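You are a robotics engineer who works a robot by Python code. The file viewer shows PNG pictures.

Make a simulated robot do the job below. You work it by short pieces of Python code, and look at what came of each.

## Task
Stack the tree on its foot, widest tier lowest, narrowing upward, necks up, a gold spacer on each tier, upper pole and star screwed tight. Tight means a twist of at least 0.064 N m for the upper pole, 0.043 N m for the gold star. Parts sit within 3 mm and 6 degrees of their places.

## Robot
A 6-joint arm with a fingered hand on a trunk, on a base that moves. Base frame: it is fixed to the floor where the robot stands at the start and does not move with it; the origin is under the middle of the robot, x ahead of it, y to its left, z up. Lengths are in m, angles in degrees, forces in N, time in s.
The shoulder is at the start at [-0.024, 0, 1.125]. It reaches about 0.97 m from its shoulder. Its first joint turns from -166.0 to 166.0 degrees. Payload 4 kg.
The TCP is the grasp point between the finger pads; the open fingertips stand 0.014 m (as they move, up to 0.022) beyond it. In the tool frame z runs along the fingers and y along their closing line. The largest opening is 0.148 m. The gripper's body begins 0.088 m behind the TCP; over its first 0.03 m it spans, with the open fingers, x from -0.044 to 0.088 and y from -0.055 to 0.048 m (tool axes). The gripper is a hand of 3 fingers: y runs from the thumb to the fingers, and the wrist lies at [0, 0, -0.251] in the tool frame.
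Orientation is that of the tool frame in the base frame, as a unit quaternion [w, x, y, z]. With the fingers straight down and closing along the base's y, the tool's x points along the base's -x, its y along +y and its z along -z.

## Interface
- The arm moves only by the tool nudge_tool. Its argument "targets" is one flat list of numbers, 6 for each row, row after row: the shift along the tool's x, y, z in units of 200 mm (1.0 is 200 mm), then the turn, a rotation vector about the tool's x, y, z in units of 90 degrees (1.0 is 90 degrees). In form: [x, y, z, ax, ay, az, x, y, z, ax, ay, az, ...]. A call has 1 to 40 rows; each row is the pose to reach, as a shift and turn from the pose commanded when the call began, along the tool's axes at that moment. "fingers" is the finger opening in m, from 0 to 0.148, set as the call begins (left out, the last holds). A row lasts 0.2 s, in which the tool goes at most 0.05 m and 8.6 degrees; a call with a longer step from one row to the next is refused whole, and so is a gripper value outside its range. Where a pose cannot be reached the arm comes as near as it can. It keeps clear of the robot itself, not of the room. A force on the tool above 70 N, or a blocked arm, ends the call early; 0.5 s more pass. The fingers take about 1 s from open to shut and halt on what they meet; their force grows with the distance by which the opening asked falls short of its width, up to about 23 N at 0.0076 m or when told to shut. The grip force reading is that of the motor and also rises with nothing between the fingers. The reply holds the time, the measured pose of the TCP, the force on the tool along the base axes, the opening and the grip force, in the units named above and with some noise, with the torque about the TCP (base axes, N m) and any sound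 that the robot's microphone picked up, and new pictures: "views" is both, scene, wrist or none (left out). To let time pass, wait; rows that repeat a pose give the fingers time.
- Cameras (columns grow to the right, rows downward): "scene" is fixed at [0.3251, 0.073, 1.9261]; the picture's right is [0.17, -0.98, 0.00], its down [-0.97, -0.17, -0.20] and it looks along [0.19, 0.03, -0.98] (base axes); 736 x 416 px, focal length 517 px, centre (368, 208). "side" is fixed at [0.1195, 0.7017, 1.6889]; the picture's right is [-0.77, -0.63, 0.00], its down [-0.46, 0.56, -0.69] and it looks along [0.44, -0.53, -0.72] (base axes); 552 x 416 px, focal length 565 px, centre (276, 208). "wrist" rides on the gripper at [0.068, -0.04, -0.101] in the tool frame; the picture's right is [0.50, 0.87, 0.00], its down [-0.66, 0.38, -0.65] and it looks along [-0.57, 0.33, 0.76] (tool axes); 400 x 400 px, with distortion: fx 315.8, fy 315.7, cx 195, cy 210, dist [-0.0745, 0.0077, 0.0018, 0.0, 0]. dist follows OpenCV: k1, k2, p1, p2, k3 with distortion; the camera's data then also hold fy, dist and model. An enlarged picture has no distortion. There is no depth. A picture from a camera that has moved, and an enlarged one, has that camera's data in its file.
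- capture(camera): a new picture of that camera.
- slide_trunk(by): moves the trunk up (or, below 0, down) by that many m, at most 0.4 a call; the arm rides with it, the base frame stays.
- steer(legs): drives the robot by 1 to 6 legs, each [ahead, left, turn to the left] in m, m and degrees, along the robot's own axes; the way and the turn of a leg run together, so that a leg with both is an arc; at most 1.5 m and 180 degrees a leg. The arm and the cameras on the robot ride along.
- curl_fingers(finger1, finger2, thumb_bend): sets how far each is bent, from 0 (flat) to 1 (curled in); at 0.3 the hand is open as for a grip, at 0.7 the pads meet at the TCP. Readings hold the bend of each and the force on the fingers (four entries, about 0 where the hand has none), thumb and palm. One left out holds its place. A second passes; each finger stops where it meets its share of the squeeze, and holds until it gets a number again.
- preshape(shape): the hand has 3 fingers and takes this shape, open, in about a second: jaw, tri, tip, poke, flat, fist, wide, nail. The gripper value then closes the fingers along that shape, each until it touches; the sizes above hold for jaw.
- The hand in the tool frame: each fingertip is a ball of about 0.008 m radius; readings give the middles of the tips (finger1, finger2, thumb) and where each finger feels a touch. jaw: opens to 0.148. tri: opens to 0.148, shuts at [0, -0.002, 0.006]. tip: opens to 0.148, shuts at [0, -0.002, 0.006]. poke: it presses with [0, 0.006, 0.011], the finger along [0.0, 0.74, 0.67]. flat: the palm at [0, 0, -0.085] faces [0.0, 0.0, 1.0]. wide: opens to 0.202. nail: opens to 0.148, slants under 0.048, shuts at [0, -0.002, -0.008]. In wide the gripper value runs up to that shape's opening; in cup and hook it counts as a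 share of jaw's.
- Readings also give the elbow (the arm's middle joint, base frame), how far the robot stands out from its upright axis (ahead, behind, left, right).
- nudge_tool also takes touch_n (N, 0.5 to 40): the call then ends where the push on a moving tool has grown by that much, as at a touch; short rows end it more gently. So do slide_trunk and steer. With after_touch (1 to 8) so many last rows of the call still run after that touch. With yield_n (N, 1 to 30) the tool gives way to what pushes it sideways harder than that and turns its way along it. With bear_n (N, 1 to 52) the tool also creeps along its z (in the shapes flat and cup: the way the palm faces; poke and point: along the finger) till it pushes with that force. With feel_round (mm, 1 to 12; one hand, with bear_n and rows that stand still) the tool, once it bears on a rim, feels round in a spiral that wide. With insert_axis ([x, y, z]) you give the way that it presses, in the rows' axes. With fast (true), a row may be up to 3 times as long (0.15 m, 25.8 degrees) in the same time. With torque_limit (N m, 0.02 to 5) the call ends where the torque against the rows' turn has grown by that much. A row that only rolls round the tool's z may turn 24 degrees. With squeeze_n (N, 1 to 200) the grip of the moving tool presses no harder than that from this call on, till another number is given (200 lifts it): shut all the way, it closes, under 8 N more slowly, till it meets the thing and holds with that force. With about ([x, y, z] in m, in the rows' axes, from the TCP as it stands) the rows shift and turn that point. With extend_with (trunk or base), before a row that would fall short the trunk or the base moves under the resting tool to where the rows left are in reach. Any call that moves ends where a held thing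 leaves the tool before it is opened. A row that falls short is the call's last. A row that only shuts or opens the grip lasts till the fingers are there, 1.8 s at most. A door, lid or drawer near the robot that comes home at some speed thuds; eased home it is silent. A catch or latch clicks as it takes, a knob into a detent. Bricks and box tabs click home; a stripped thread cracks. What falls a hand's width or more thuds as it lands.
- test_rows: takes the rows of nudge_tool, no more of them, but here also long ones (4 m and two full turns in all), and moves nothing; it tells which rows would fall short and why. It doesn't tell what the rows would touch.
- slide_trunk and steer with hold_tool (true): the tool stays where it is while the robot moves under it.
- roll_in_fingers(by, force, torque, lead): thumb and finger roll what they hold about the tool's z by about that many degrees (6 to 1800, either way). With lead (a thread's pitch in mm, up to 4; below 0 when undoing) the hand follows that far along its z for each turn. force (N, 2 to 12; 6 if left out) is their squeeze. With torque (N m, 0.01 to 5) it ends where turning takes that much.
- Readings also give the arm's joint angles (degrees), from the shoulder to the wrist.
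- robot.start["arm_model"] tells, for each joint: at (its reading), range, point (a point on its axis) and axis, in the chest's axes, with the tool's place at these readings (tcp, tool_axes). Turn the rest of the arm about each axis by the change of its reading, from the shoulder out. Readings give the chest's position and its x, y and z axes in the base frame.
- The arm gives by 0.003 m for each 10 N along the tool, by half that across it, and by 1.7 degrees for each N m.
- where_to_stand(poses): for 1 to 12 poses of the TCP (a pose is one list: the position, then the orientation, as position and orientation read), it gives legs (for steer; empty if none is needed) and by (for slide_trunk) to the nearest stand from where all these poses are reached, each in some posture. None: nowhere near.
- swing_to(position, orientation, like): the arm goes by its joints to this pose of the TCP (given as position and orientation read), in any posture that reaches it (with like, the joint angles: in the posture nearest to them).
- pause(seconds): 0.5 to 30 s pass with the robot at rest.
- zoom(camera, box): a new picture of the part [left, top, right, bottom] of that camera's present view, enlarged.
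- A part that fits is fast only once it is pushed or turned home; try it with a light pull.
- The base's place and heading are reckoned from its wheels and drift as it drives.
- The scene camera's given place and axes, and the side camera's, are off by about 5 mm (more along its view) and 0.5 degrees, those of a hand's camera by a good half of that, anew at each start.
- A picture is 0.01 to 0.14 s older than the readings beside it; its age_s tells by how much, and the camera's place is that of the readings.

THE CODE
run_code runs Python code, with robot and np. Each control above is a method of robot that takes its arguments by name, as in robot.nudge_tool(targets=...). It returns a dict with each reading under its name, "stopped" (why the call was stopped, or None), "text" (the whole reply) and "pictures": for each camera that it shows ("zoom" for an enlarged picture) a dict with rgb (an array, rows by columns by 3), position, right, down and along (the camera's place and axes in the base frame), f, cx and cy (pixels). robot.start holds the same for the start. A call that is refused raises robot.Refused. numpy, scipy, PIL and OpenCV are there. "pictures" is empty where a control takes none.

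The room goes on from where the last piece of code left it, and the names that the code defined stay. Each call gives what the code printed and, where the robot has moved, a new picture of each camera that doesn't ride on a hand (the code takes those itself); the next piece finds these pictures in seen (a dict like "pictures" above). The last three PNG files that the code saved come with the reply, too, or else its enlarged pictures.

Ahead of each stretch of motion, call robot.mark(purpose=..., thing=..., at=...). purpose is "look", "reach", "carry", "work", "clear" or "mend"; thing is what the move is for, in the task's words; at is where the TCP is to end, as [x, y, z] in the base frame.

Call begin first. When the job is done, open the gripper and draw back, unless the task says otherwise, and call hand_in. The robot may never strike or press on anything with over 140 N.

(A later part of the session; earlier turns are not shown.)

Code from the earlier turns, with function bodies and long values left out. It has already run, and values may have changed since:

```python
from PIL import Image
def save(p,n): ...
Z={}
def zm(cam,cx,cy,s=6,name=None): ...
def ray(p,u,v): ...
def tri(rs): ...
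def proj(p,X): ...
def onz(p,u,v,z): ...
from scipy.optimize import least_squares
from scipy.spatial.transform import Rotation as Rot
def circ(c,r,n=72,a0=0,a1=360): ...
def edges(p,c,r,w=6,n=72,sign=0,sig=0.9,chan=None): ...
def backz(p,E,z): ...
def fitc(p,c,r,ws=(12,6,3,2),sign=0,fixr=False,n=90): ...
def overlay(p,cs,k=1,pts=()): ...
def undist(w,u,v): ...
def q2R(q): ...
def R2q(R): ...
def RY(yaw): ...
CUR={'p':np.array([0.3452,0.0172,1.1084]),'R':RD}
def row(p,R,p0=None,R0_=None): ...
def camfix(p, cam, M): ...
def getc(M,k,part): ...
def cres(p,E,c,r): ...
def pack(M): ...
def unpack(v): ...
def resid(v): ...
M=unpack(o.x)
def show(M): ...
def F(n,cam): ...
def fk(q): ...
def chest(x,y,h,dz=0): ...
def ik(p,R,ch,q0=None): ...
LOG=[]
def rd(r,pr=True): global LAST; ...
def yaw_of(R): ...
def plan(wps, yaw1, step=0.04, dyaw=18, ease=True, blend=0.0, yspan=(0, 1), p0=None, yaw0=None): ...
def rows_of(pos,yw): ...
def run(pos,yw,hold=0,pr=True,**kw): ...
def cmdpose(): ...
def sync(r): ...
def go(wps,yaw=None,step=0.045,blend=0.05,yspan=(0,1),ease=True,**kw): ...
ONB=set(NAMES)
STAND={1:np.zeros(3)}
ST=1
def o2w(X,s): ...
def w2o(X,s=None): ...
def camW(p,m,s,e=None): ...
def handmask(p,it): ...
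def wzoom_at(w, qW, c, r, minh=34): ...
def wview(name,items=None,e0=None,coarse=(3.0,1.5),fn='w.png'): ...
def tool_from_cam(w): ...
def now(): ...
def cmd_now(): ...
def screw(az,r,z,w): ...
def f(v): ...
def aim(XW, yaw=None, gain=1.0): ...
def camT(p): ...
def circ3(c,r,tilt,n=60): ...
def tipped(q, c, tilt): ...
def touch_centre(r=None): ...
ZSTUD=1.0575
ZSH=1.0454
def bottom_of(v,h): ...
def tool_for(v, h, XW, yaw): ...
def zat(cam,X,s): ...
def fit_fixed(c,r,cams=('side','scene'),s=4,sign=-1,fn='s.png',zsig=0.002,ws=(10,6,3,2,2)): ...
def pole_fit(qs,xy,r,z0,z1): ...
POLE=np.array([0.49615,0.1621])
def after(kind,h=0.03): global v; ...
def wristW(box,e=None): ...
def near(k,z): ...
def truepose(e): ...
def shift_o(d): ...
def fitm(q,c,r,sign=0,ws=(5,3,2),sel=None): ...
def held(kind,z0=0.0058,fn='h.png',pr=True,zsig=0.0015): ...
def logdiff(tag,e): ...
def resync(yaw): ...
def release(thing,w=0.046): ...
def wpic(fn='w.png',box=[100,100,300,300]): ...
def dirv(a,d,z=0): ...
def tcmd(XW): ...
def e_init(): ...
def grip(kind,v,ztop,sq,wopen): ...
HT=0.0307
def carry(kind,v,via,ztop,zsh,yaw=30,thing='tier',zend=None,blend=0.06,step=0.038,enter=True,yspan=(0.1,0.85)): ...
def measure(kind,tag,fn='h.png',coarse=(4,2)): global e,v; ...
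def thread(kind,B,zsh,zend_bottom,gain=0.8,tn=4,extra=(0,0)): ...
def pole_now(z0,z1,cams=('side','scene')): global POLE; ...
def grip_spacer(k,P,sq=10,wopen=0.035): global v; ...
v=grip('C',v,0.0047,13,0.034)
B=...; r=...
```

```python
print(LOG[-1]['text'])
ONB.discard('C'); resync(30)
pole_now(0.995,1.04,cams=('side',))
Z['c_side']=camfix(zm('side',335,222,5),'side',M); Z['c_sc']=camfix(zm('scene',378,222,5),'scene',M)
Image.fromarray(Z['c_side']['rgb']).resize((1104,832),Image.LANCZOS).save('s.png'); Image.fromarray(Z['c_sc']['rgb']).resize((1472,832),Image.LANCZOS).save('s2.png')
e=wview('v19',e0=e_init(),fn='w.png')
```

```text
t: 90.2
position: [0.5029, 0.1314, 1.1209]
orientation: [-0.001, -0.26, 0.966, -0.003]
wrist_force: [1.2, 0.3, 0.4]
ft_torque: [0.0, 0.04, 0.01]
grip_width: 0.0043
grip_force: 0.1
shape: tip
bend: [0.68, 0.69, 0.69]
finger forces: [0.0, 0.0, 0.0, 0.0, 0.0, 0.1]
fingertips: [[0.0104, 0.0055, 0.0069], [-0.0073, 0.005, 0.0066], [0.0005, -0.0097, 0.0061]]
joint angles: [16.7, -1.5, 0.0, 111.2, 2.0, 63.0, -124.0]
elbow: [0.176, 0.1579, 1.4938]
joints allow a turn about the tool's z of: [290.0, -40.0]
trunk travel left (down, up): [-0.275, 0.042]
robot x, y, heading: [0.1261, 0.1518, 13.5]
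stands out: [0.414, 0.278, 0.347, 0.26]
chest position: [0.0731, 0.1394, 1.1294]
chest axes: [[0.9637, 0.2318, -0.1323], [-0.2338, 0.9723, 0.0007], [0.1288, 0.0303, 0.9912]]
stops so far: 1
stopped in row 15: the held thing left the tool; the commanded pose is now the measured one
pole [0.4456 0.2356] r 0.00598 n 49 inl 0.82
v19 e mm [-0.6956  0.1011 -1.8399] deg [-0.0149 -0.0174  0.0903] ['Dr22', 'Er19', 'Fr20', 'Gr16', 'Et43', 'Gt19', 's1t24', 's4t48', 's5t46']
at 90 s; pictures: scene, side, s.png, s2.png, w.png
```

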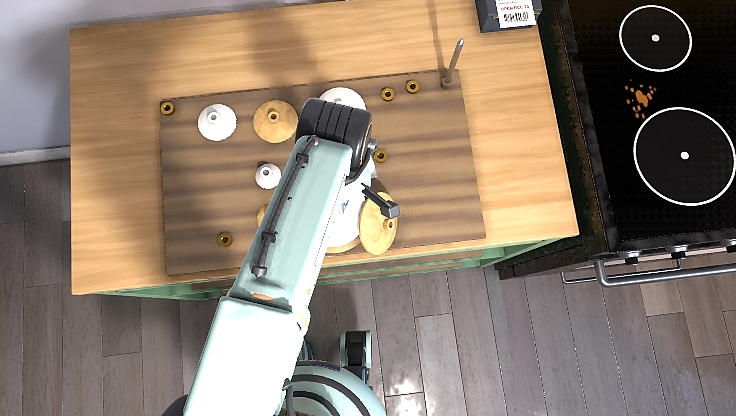

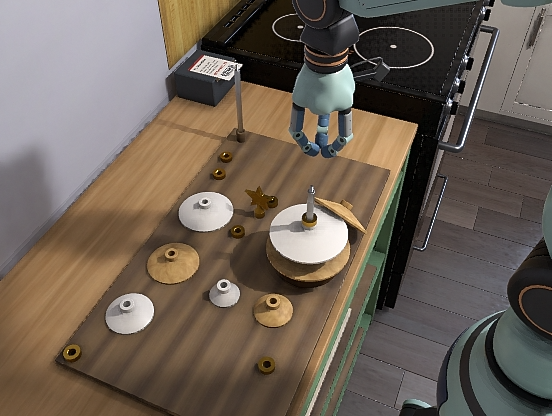

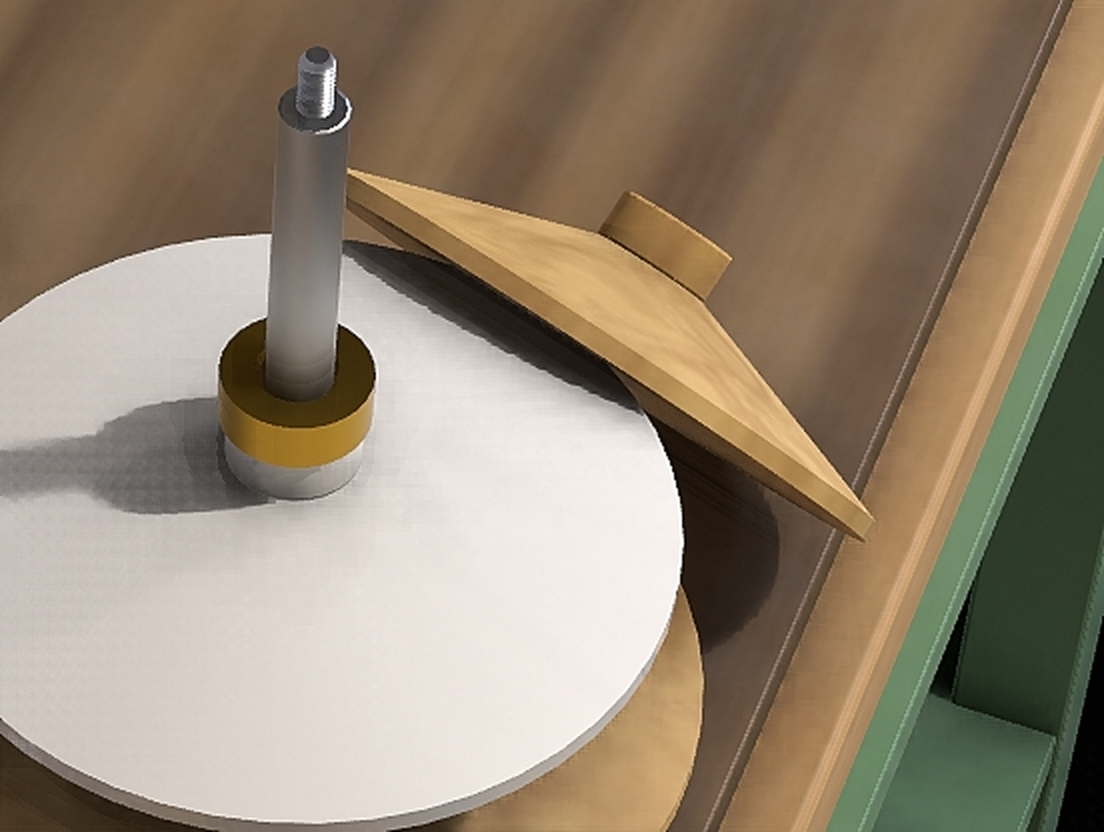

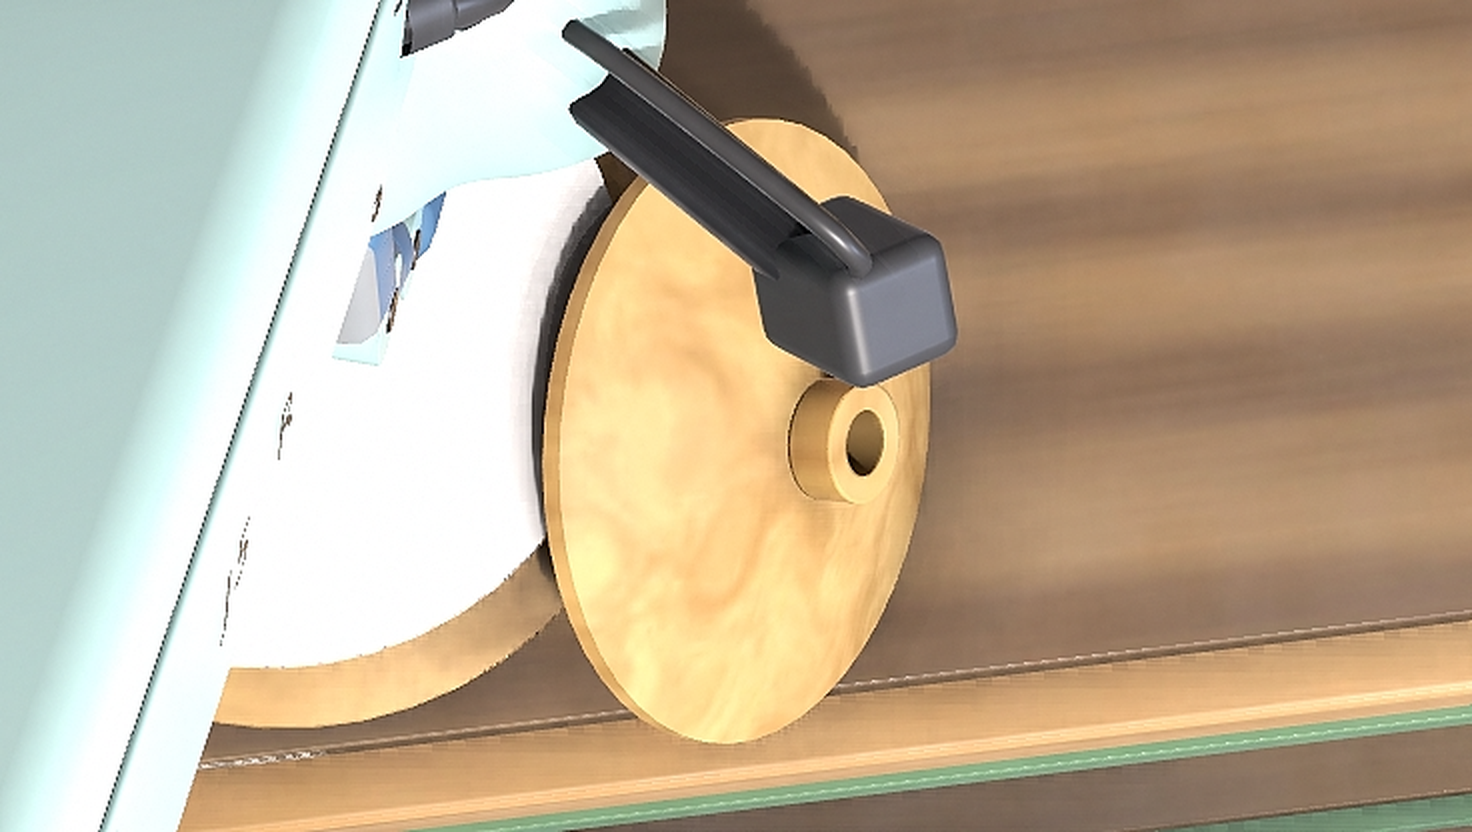

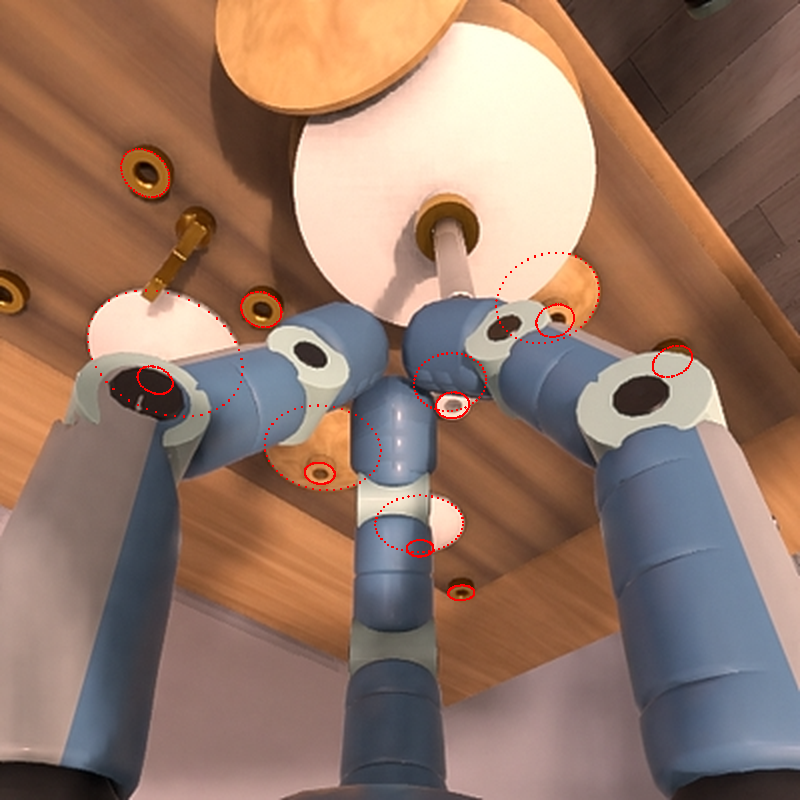

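```python
POLE=np.array([0.4972,0.1618])
qw=wristW([150,60,290,200],e)
POLE=pole_fit([zat('side',np.r_[POLE,1.02],6),qw],POLE,0.006,0.995,1.035)
def frame_of(ax):
    ax=np.array(ax)/np.linalg.norm(ax); a=np.cross([0,0,1],ax); return Rot.from_rotvec(a/np.linalg.norm(a)*np.arccos(ax[2]))
def inframe(q,c,R):
    o=dict(q); Ri=R.inv(); o['position']=Ri.apply(q['position']-c)
    for k in('right','down','along'): o[k]=Ri.apply(q[k])
    return o
top,err=tri([ray(Z['c_sc'],864/2,442/2),ray(Z['c_side'],681/2,225/2)]); print('neck top',top,err)
rimc,err=tri([ray(Z['c_sc'],744/2,431/2),ray(Z['c_side'],611/2,345/2)]); print('rim centre',rimc,err, (top-rimc),np.linalg.norm(top-rimc))
Z['c_w']=wristW([90,0,250,160],e)
def ax_of(u): return np.array([np.sin(u[3])*np.cos(u[4]),np.sin(u[3])*np.sin(u[4]),np.cos(u[3])])
a=(top-rimc)/np.linalg.norm(top-rimc); u=np.r_[top,np.arccos(a[2]),np.arctan2(a[1],a[0])]
DZ=M['zt']-M['zr']
cs=[('c_sc',0,0.012),('c_sc',0,0.0066),('c_sc',-DZ,0.062),('c_w',-DZ,0.062)]
side_pts=np.array([[631,190],[731,258],[875,521],[347,168]])/2
def res_side(u):
    q=inframe(Z['c_side'],u[:3],frame_of(ax_of(u))); o=[]
    for pt,(z,r) in zip(side_pts,[(0,.012),(0,.012),(-DZ,.062),(-DZ,.062)]):
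        U=proj(q,circ([0,0,z],r,720)); o.append(np.linalg.norm(U-pt,axis=1).min())
    return np.array(o)
for wd in (8,5,3,2,2):
    ob=[edges(inframe(Z[n],u[:3],frame_of(ax_of(u))),np.array([0,0,z]),r,wd if r>.02 else min(wd,4),90,0)[0] for n,z,r in cs]
    def f(x):
        R=frame_of(ax_of(x)); return np.concatenate([cres(inframe(Z[n],x[:3],R),E,np.array([0,0,z]),r) for (n,z,r),E in zip(cs,ob) if len(E)]+[3*res_side(x)])
    o=least_squares(f,u,x_scale=1e-3,loss='cauchy',f_scale=max(.5,wd/3),diff_step=1e-5); u=o.x
print(u[:3],np.degrees(u[3:]),(abs(o.fun)<1).mean(),res_side(u)); UC=u.copy()
R=frame_of(ax_of(u)); print('lowest',(u[:3]+R.apply(circ([0,0,-HT],.062,360)))[:,2].min())
cc=[(np.array([0,0,z]),r) for z,r in((0,.012),(0,.0066),(-DZ,.062))]
Image.fromarray(np.hstack([overlay(inframe(Z[n],u[:3],R),cc)[:400] for n in('c_sc','c_side','c_w')])).save('s.png')
```

```text
pole [0.4973 0.1618] r 0.00598 n 98 inl 0.93
neck top [0.4938 0.0448 0.9294] [np.float64(0.00040456261866248097), np.float64(0.00040456261866262636)]
rim centre [0.4933 0.068  0.916 ] [np.float64(0.0013246243680973533), np.float64(0.001324624368097394)] [ 0.0005 -0.0231  0.0134] 0.02673869642146367
[0.4939 0.0449 0.9298] [ 54.0284 -93.1227] 0.9551724137931035 [0.0051 0.0954 0.2599 0.3933]
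lowest 0.8615696469585638
at 90 s; pictures: s.png
```

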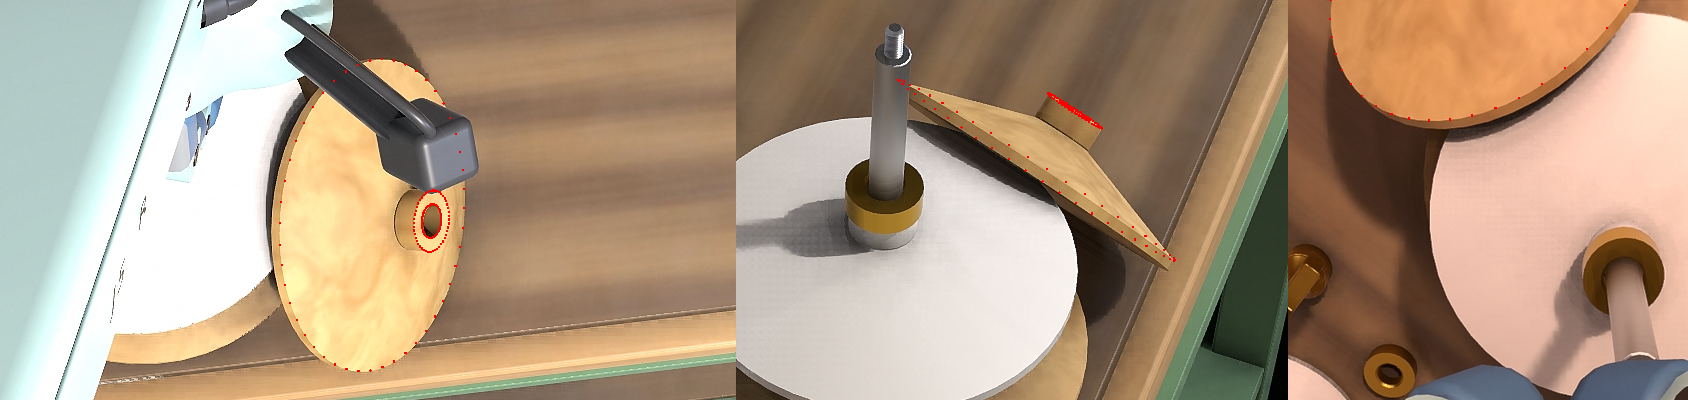

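```python
def plan6(wps,R1,step=0.04,dang=8.0,blend=0.05,rspan=(0,1),p0=None,R0_=None):
    R0_=CUR['R'] if R0_ is None else R0_
    ang=np.degrees((R0_.inv()*R1).magnitude())
    pos,u=plan(wps,ang*8.3/dang,step=step,blend=blend,yspan=rspan,p0=p0,yaw0=0.0)
    rv=(R0_.inv()*R1).as_rotvec(); fr=u/max(ang*8.3/dang,1e-9)
    return list(pos),[R0_*Rot.from_rotvec(rv*f) for f in fr]
def rows6(pos,Rs): return [float(x) for p,R in zip(pos,Rs) for x in row(p,R)]
def run6(pos,Rs,**kw):
    r=robot.nudge_tool(targets=rows6(pos,Rs),**kw)
    if r['stopped'] or 'bear_n' in kw: sync(r); CUR['p']=cmd_now()
    else: CUR.update(p=np.array(pos[-1]),R=Rs[-1],yaw=yaw_of(Rs[-1]))
    return rd(r)
AX=ax_of(UC); ch=(np.array(LAST['chest position']),np.array(LAST['chest axes']).T)
for y in (30,0,-30,-60):
    Rg=frame_of(AX)*RY(y); q,er=ik(w2o(UC[:3]+AX*0.005),Rg,ch,LAST['joint angles']); print(y,np.round(q,1),round(er,2),'cam z',(UC[:3]+Rg.apply([0.09,-0.052,-0.115]))[2].round(3))
RG=Rot.from_rotvec([0,0,-STAND[ST][2]])*frame_of(AX)*RY(30)
CUR['R']=q2R(LAST['orientation'])
T=tcmd(UC[:3]+AX*0.020)
pos,Rs=plan6([[0.50,0.02,1.10],tcmd(UC[:3]+AX*0.10),T],RG,step=0.03,blend=0.05,rspan=(0.05,0.75))
print(len(pos)); print(np.array(pos)); print(robot.test_rows(targets=rows6(pos,Rs))['text'])
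```

```text
30 [  52.6   40.     0.   106.8   47.2   76.9 -193. ] 0.0 cam z 0.922
0 [  52.6   40.     0.   106.8   47.2   76.9 -163. ] 0.0 cam z 0.951
-30 [  52.6   40.     0.   106.8   47.2   76.9 -133. ] 0.0 cam z 0.993
-60 [  52.6   40.     0.   106.8   47.2   76.9 -103. ] 0.0 cam z 1.035
13
[[ 0.5022  0.1198  1.1185]
 [ 0.5018  0.1021  1.1152]
 [ 0.5013  0.0805  1.1112]
 [ 0.5007  0.056   1.1058]
 [ 0.4994  0.0312  1.0944]
 [ 0.4972  0.01    1.0754]
 [ 0.4945 -0.0055  1.0509]
 [ 0.4916 -0.0183  1.0254]
 [ 0.4895 -0.0227  0.9987]
 [ 0.4889 -0.0137  0.9757]
 [ 0.4894  0.0019  0.9603]
 [ 0.4902  0.0164  0.9497]
 [ 0.4907  0.027   0.942 ]]
would fall short: row 7, 8, 9, 10, 11, 12, 13 (row 7: joint 6 at its end (1 is at the shoulder); short by 0.021 m and 5.0 degrees; another posture of the arm reaches the last pose; with extend_with the robot looks for a place from which the rows are in reach)
fingertips at the last pose, as now bent (base frame): [[0.479, 0.032, 0.938], [0.495, 0.036, 0.945], [0.496, 0.026, 0.931]]
at 90 s; pictures: scene, side
```

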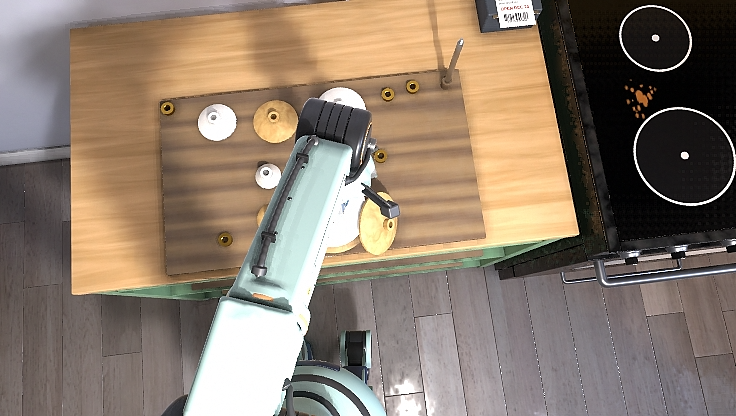

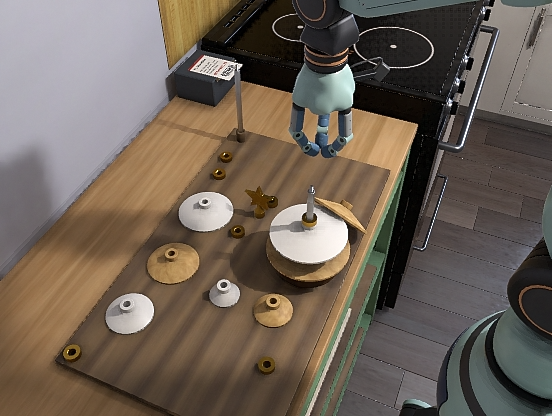

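```python
RG=Rot.from_rotvec([0,0,-STAND[ST][2]])*frame_of(AX)*RY(-30)
T=tcmd(UC[:3]+AX*0.016)
pos,Rs=plan6([[0.50,0.02,1.10],tcmd(UC[:3]+AX*0.10),T],RG,step=0.028,blend=0.05,rspan=(0.03,0.75))
txt=robot.test_rows(targets=rows6(pos,Rs))['text']; print(len(pos),txt)
if txt.startswith('every'):
    robot.mark(purpose='mend',thing='third tier',at=[float(x) for x in tcmd(UC[:3]+AX*0.0045)])
    r=run6(pos+[pos[-1]],Rs+[Rs[-1]],fingers=0.042)
    v=held('C',z0=0.016,zsig=0.003); zm('scene',385,222,4,'s')
```

```text
18 every row is in reach
fingertips at the last pose, as now bent (base frame): [[0.485, 0.041, 0.944], [0.5, 0.034, 0.936], [0.486, 0.029, 0.929]]
t 94.2 p [0.49   0.031  0.9387] yaw/tilt [-28.51  -2.25  54.09] cmd [0.4908 0.0302 0.9397] F [-0.3, 0.7, -0.5] T [0.02, 0.03, -0.01] w 0.0425 gf 0.1  
held C top mm [-0.235  -0.4906 16.4122] tilt [-0.315  -0.2042] inl 0.83 [77, 50, 58]
at 94 s; pictures: scene, side, h.png, s.png
```

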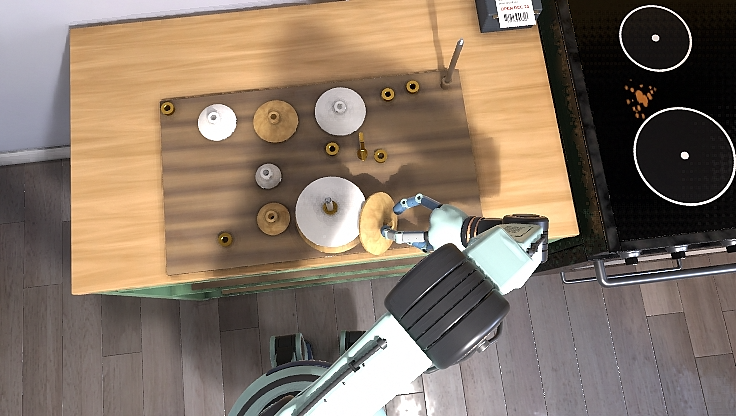

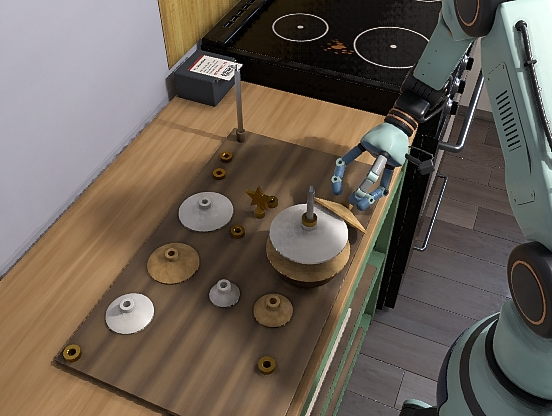

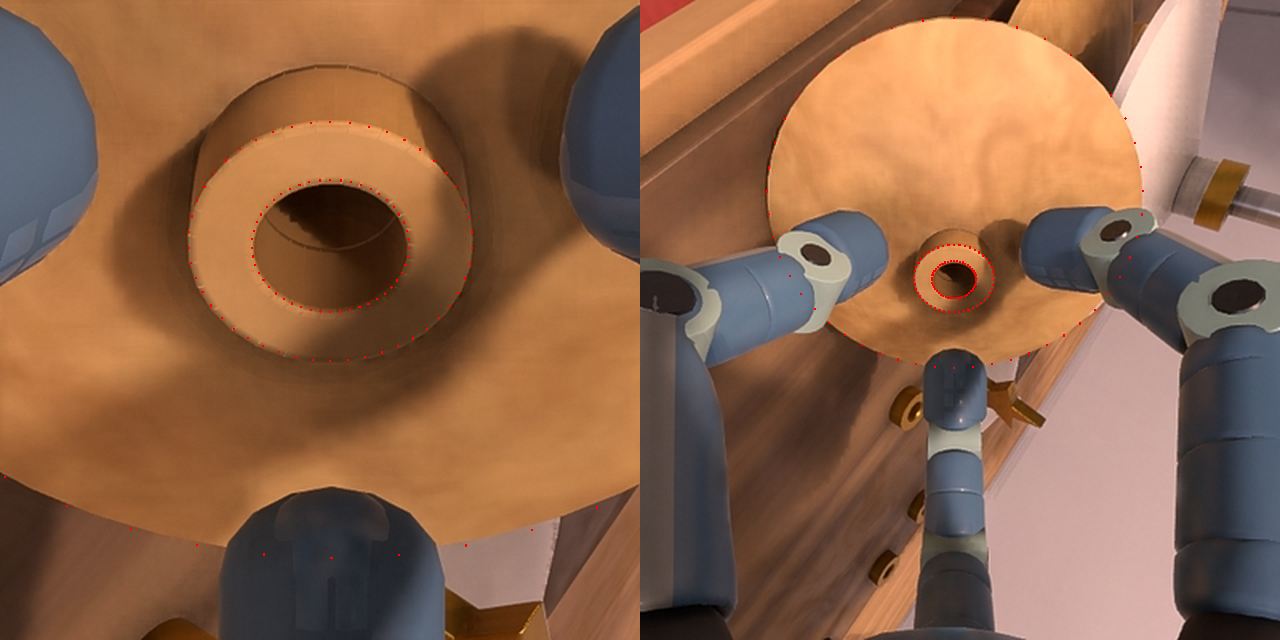

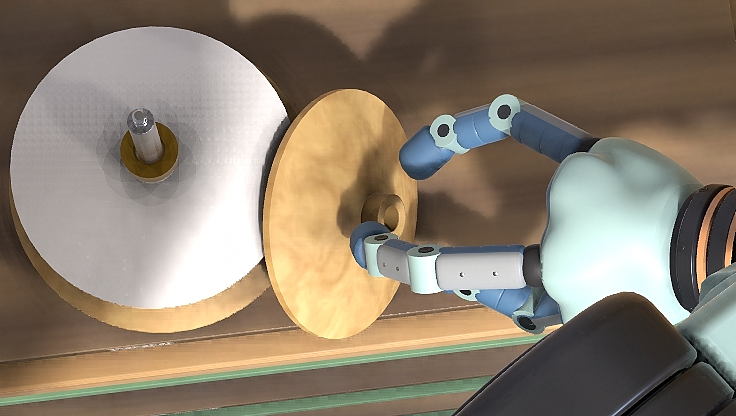

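```python
R=CUR['R']; T=CUR['p']+R.apply([v[0],v[1],v[2]-0.0045])
r=run6([T+R.apply([0,0,-0.005]),T+R.apply([0,0,-0.0015]),T],[R]*3,fingers=0.034)
print(r['finger forces']); v=held('C',z0=0.0045,zsig=0.003)
```

```text
t 95.3 p [0.4918 0.0399 0.9314] yaw/tilt [-28.58  -2.38  53.95] cmd [0.4913 0.0395 0.9322] F [-0.2, 0.7, -0.4] T [0.0, 0.01, 0.0] w 0.0346 gf 0.2  
[0.1, 0.1, 0.0, 0.0, 0.1, 0.0]
held C top mm [0.5671 0.5038 5.3573] tilt [0.072  0.3083] inl 0.79 [70, 66, 55]
at 95 s; pictures: scene, side, h.png
```

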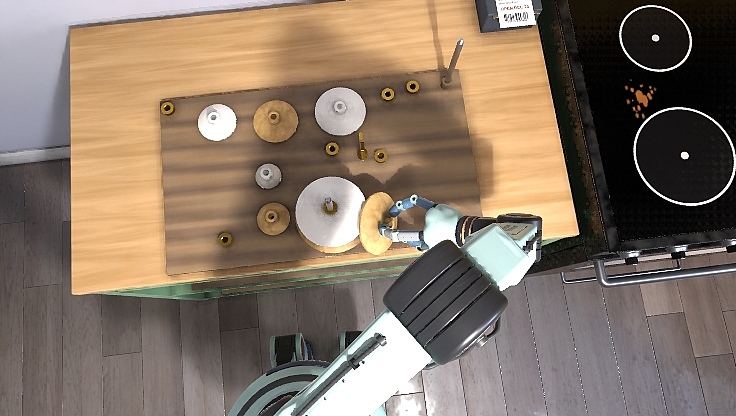

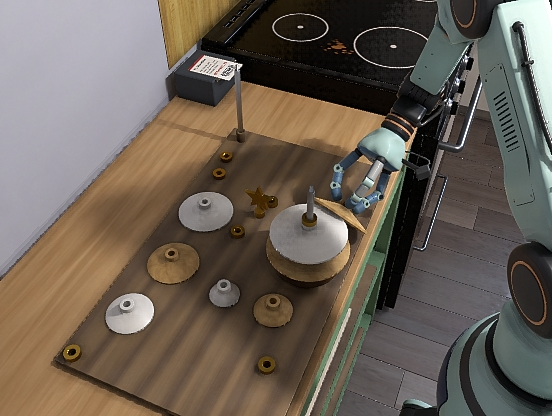

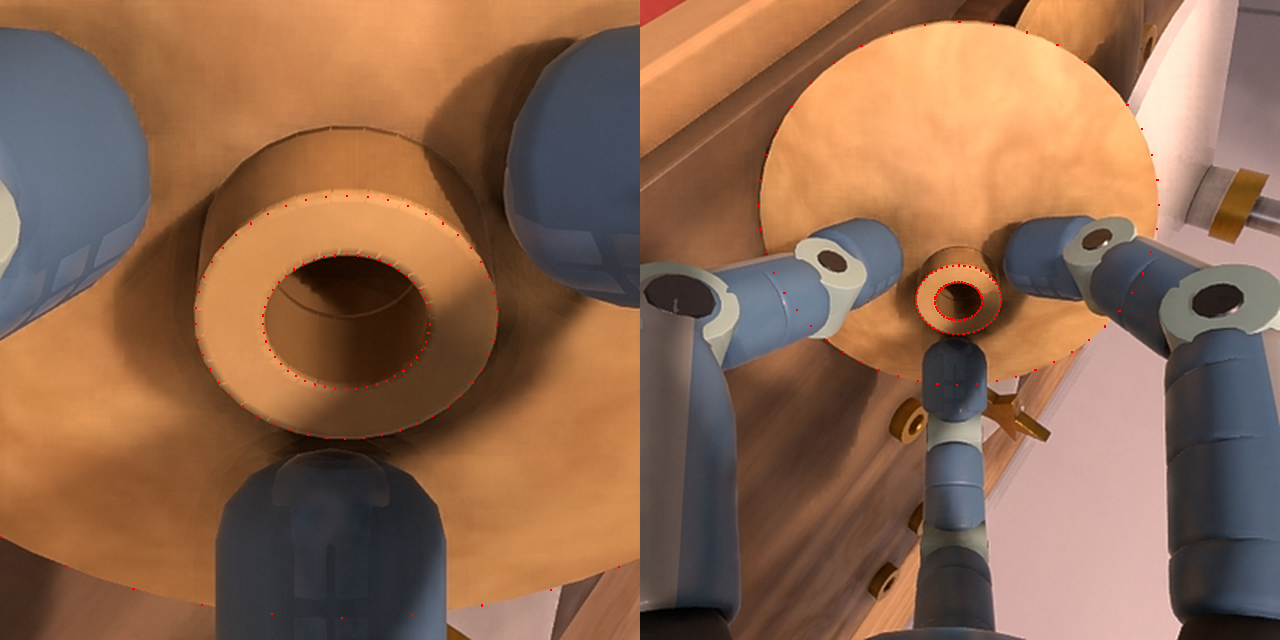

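```python
T=CUR['p']+R.apply([v[0]*.7,v[1]*.7,v[2]-0.0039])
r=run6([T],[R]); v=held('C',z0=0.004,zsig=0.003,fn=None)
if v[2]<0.0046:
    r=run6([T]*4,[R]*4,fingers=0.0,squeeze_n=14)
    print({k:r[k] for k in('finger forces','fingertips','touch','mean force') if k in r}); v=held('C',z0=0.004,zsig=0.003)
```

```text
t 95.8 p [0.4917 0.0411 0.9317] yaw/tilt [-28.58  -2.38  53.95] cmd [0.4912 0.041  0.9318] F [-0.3, -0.3, -1.1] T [0.02, 0.03, -0.03] w 0.0339 gf 0.0  
held C top mm [-0.0669 -0.0972  4.1958] tilt [0.0729 0.3773] inl 0.88 [67, 59, 52]
t 97.4 p [0.4918 0.0411 0.9314] yaw/tilt [-28.58  -2.38  53.95] cmd [0.4912 0.041  0.9318] F [0.9, 0.0, -0.2] T [0.0, 0.01, -0.03] w 0.0166 gf 10.1  
{'finger forces': [8.1, 9.9, 0.0, 0.0, 9.5, 0.1], 'fingertips': [[0.0137, 0.0072, 0.005], [-0.0162, 0.0091, 0.0059], [0.0001, -0.0153, 0.0061]], 'touch': [[0.0094, 0.0059, 0.0059], [-0.0112, 0.0068, 0.0055], [-0.0018, -0.0098, 0.0056]], 'mean force': [-0.17, -0.21, 0.05]}
held C top mm [-1.4692  1.464   4.3362] tilt [0.5761 2.3859] inl 0.85 [34, 74, 45]
at 97 s; pictures: scene, side, h.png
```

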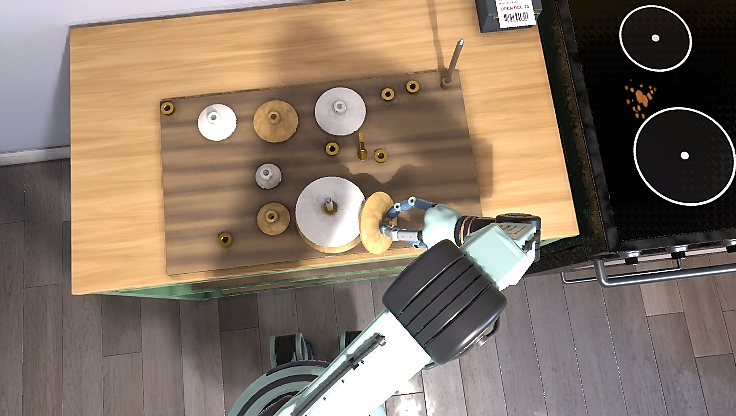

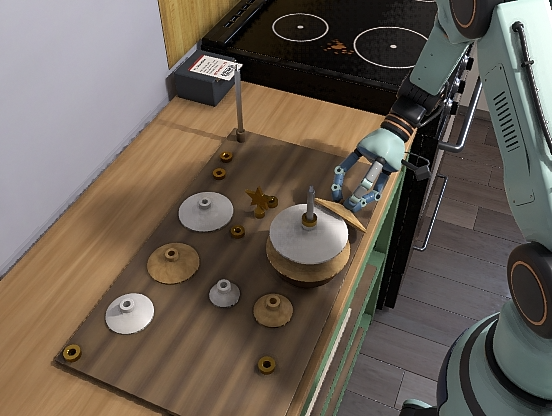

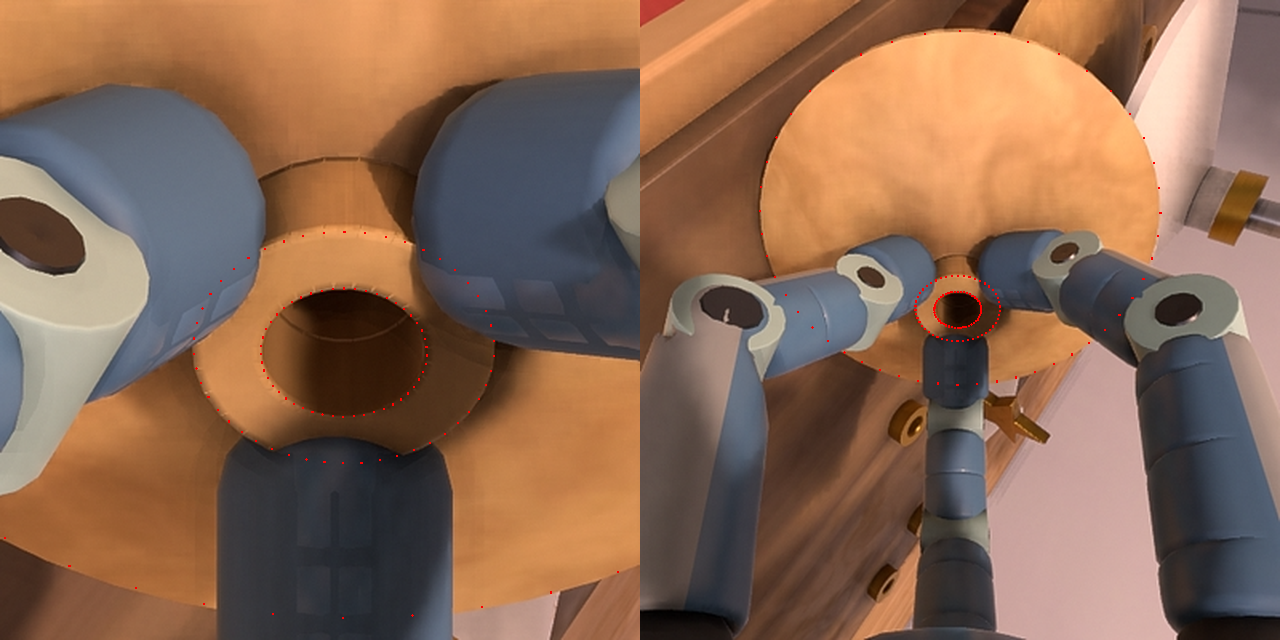

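```python
p0=CUR['p'].copy(); AXO=-CUR['R'].apply([0,0,1])
pre=[p0+AXO*d+[0,0,z] for d,z in((0.003,0.001),(0.010,0.003),(0.020,0.004))]
pos,Rs=plan6([pre[-1]+AXO*0.025,[0.53,-0.025,0.945]],RY(0),step=0.012,dang=6.5,blend=0.02,rspan=(0.15,1),p0=pre[-1])
print(len(pos))
r=run6(pre+pos,[CUR['R']]*3+Rs)
print({k:r[k] for k in('finger forces','fingertips','touch') if k in r}); v=held('C',z0=0.0045,zsig=0.003); pole_now(0.995,1.04)
```

```text
15
t 101.5 p [ 0.531  -0.0255  0.9442] yaw/tilt [ 0.11 -0.   -0.11] cmd [ 0.53  -0.025  0.945] F [0.6, 0.1, -1.6] T [-0.02, -0.05, 0.02] w 0.017 gf 14.4  
{'finger forces': [11.5, 15.2, 0.0, 0.1, 12.9, 0.0], 'fingertips': [[0.0131, 0.0086, 0.0045], [-0.0162, 0.0091, 0.0059], [0.0001, -0.0134, 0.0062]], 'touch': [[0.0082, 0.0065, 0.0065], [-0.0123, 0.0069, 0.0062], [-0.0021, -0.0105, 0.0065]]}
held C top mm [-2.0656  1.5182  4.5253] tilt [0.1428 2.6026] inl 0.83 [31, 79, 52]
pole [0.4972 0.1618] r 0.00597 n 100 inl 0.97
at 101 s; pictures: scene, side, h.png
```

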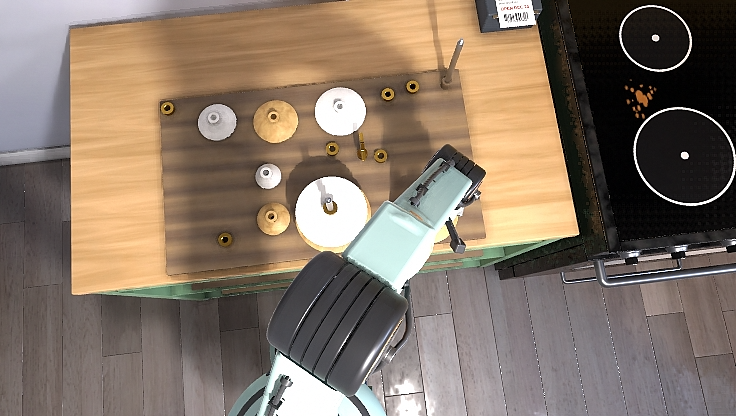

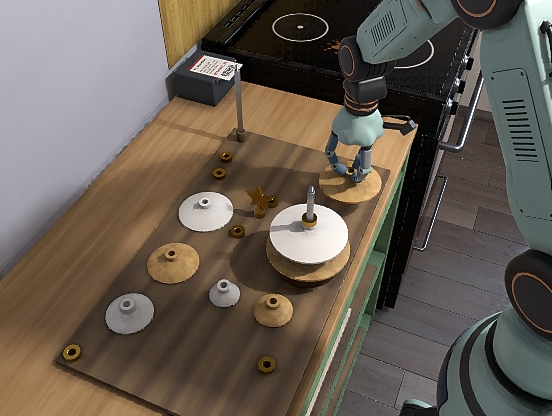

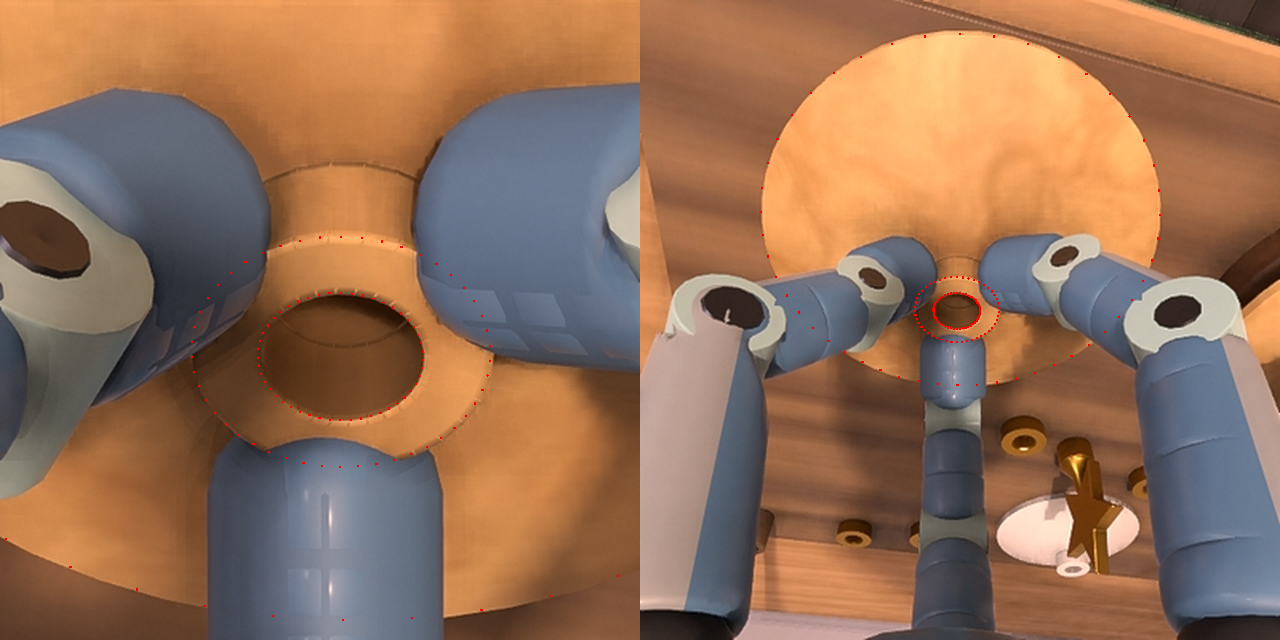

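```python
def tiltR(v,thr=1.2):
    t=np.array([v[3],v[4],0]); return Rot.from_rotvec(t if np.degrees(np.linalg.norm(t))>thr else 0*t)
def carry6(kind,v,via,ztop,zsh,yaw=30,thing='tier',zend=None,blend=0.06,step=0.03,rspan=(0.1,0.85),lift=True,purpose='carry'):
    h=HT if len(kind)==1 else 0.010
    R1=RY(yaw)*(tiltR(v).inv() if len(kind)==1 else tiltR(v,2.5).inv())
    Tt=lambda z:tcmd(np.r_[POLE,z])-R1.apply(bottom_of(v,h))
    T=Tt(ztop+0.012); p0=CUR['p'].copy()
    robot.mark(purpose=purpose,thing=thing,at=[float(T[0]),float(T[1]),float(zend or T[2])])
    pre=[p0+[0,0,0.004],p0+[0,0,0.012]] if lift else []
    pos,Rs=plan6(via(p0,T)+[T],R1,step=step,blend=blend,rspan=rspan,p0=pre[-1] if lift else p0)
    zs=[ztop+0.006,ztop+0.002,ztop-0.002,ztop-0.006,zsh+0.0035]
    pos=pre+pos+[Tt(z) for z in zs]; Rs=[CUR['R']]*len(pre)+Rs+[R1]*len(zs)
    txt=robot.test_rows(targets=rows6(pos,Rs))['text']; assert txt.startswith('every'),txt
    print('rows',len(pos)); r=run6(pos,Rs); ONB.discard(kind); return r
def thread6(B,zsh,zend_bottom,gain=0.85,tn=4,extra=(0,0),R=None):
    d=np.r_[gain*(POLE-B[:2])+extra,0]; p0=CUR['p']+shift_o(d); R0_=CUR['R']
    zb=[z for z in (zsh+0.002,zsh+0.0003,zsh-0.0015,zsh-0.004) if z>zend_bottom+0.001]
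    while zb[-1]-0.005>zend_bottom+0.004: zb.append(zb[-1]-0.005)
    zb+=[(zb[-1]+zend_bottom)/2-0.0005,zend_bottom]
    r=run6([p0+[0,0,z-B[2]] for z in zb],[R0_]*len(zb),touch_n=tn)
    if r['stopped']: CUR['R']=R0_
    return r
r=carry6('C',v,lambda p0,T:[p0+[0,0,0.11],np.r_[T[:2]+dirv(-78,0.11)[:2],T[2]+0.015],T+[0,0,0.012]],ZSTUD,ZSH,thing='third tier',zend=1.018,blend=[0.06,0.045,0.012],lift=False)
if not r['stopped']:
    B=measure('C','v20'); c=fit_fixed(np.r_[POLE,B[2]+0.004],0.062,sign=-1)
```

```text
rows 19
t 105.8 p [0.4923 0.1576 1.0841] yaw/tilt [29.71 -2.15  1.28] cmd [0.4931 0.1576 1.0845] F [0.5, 0.8, -0.4] T [0.0, 0.01, -0.03] w 0.0156 gf 13.9  
held C top mm [-1.8831  1.7595  4.8835] tilt [-0.9717  1.6044] inl 0.82 [35, 90, 55]
v20 e mm [-0.392   0.5019 -0.5043] deg [-0.0198  0.0758  0.0927] ['Dr17', 'Er18', 'Fr18', 's1t22', 's5t46']
v20 true-cmd mm [-0.97 -1.1  -1.06] now-cmd [-0.33 -1.64 -0.47] read-cmd [-0.76 -0.01 -0.42] chest [0.0722, 0.1387, 1.1298]
bottom [0.4966 0.1617 1.048 ] err mm [-0.58 -0.08]
fixed fit [0.4971 0.1619 1.0507] [47, 32]
at 106 s; pictures: scene, side, h.png, s.png
```

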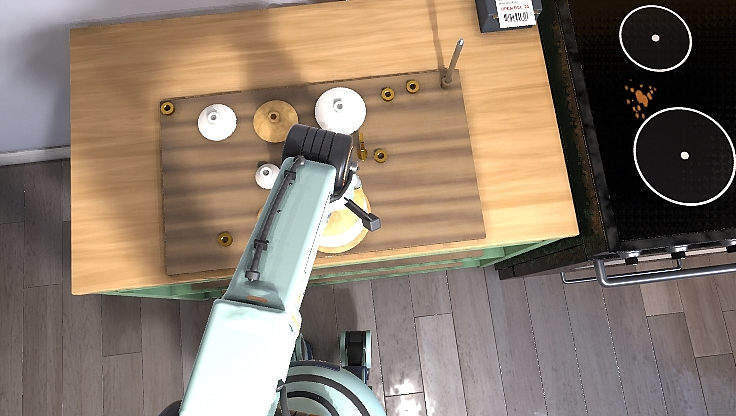

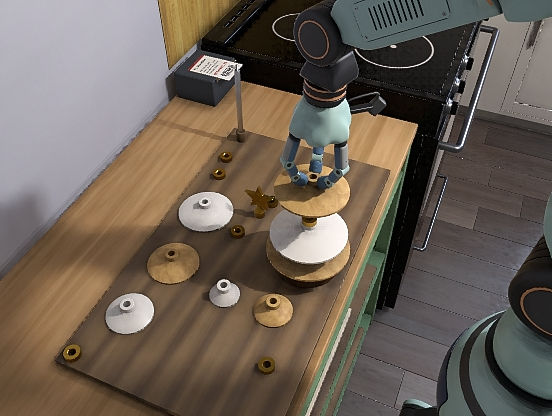

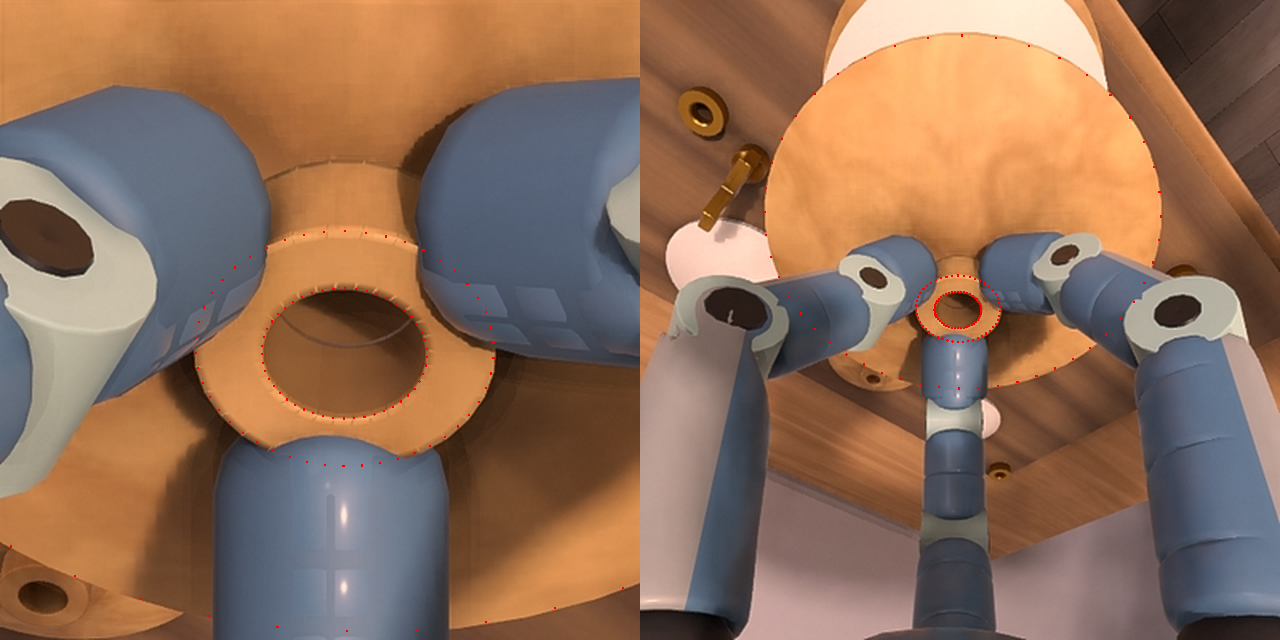

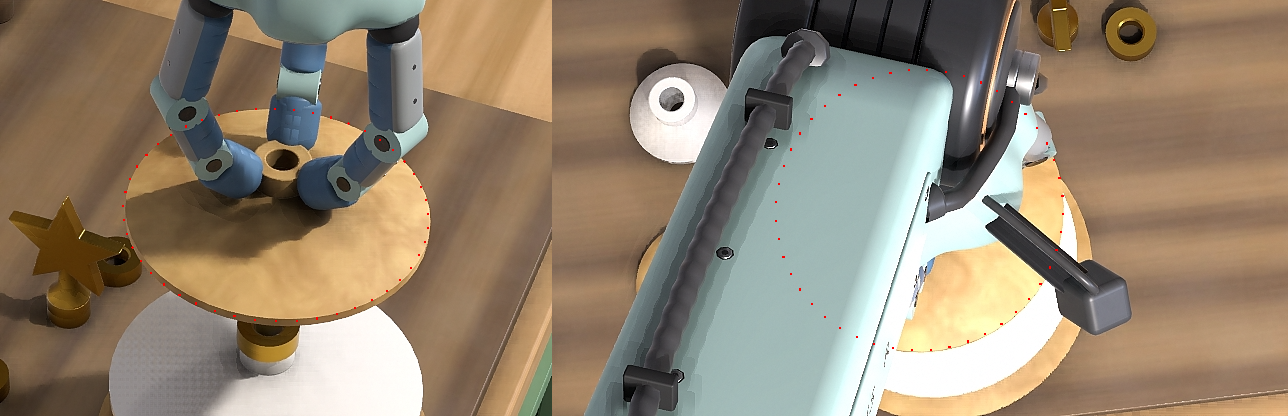

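```python
r=thread6(B,ZSH,0.9826,gain=0.4,extra=(0,-0.0002))
B=measure('C','v21'); zm('side',310,205,4,'s')
```

```text
t 109.8 p [0.4924 0.157  1.0181] yaw/tilt [29.71 -2.15  1.28] cmd [0.4933 0.1568 1.0187] F [0.7, 0.0, 0.4] T [0.01, -0.04, 0.01] w 0.0169 gf 14.7 STOP stopped in row 16: the force on the tool changed by as much as was asked; the commanded pose now lies on the row's line, as far along as the tool got
held C top mm [-1.8985  1.824   4.3074] tilt [0.4001 1.6445] inl 0.91 [35, 43, 54]
v21 e mm [-0.4985  0.3054 -2.7108] deg [ 0.0335 -0.0334  0.1133] ['Er46', 'Fr21', 'Ht17', 's1t39', 's5t26']
v21 true-cmd mm [-0.53 -0.18 -0.63] now-cmd [ 0.05 -0.63  2.02] read-cmd [-0.94  0.15 -0.61] chest [0.0721, 0.1388, 1.1298]
bottom [0.4977 0.1613 0.9832] err mm [ 0.48 -0.48]
at 110 s; pictures: scene, side, h.png, s.png
```

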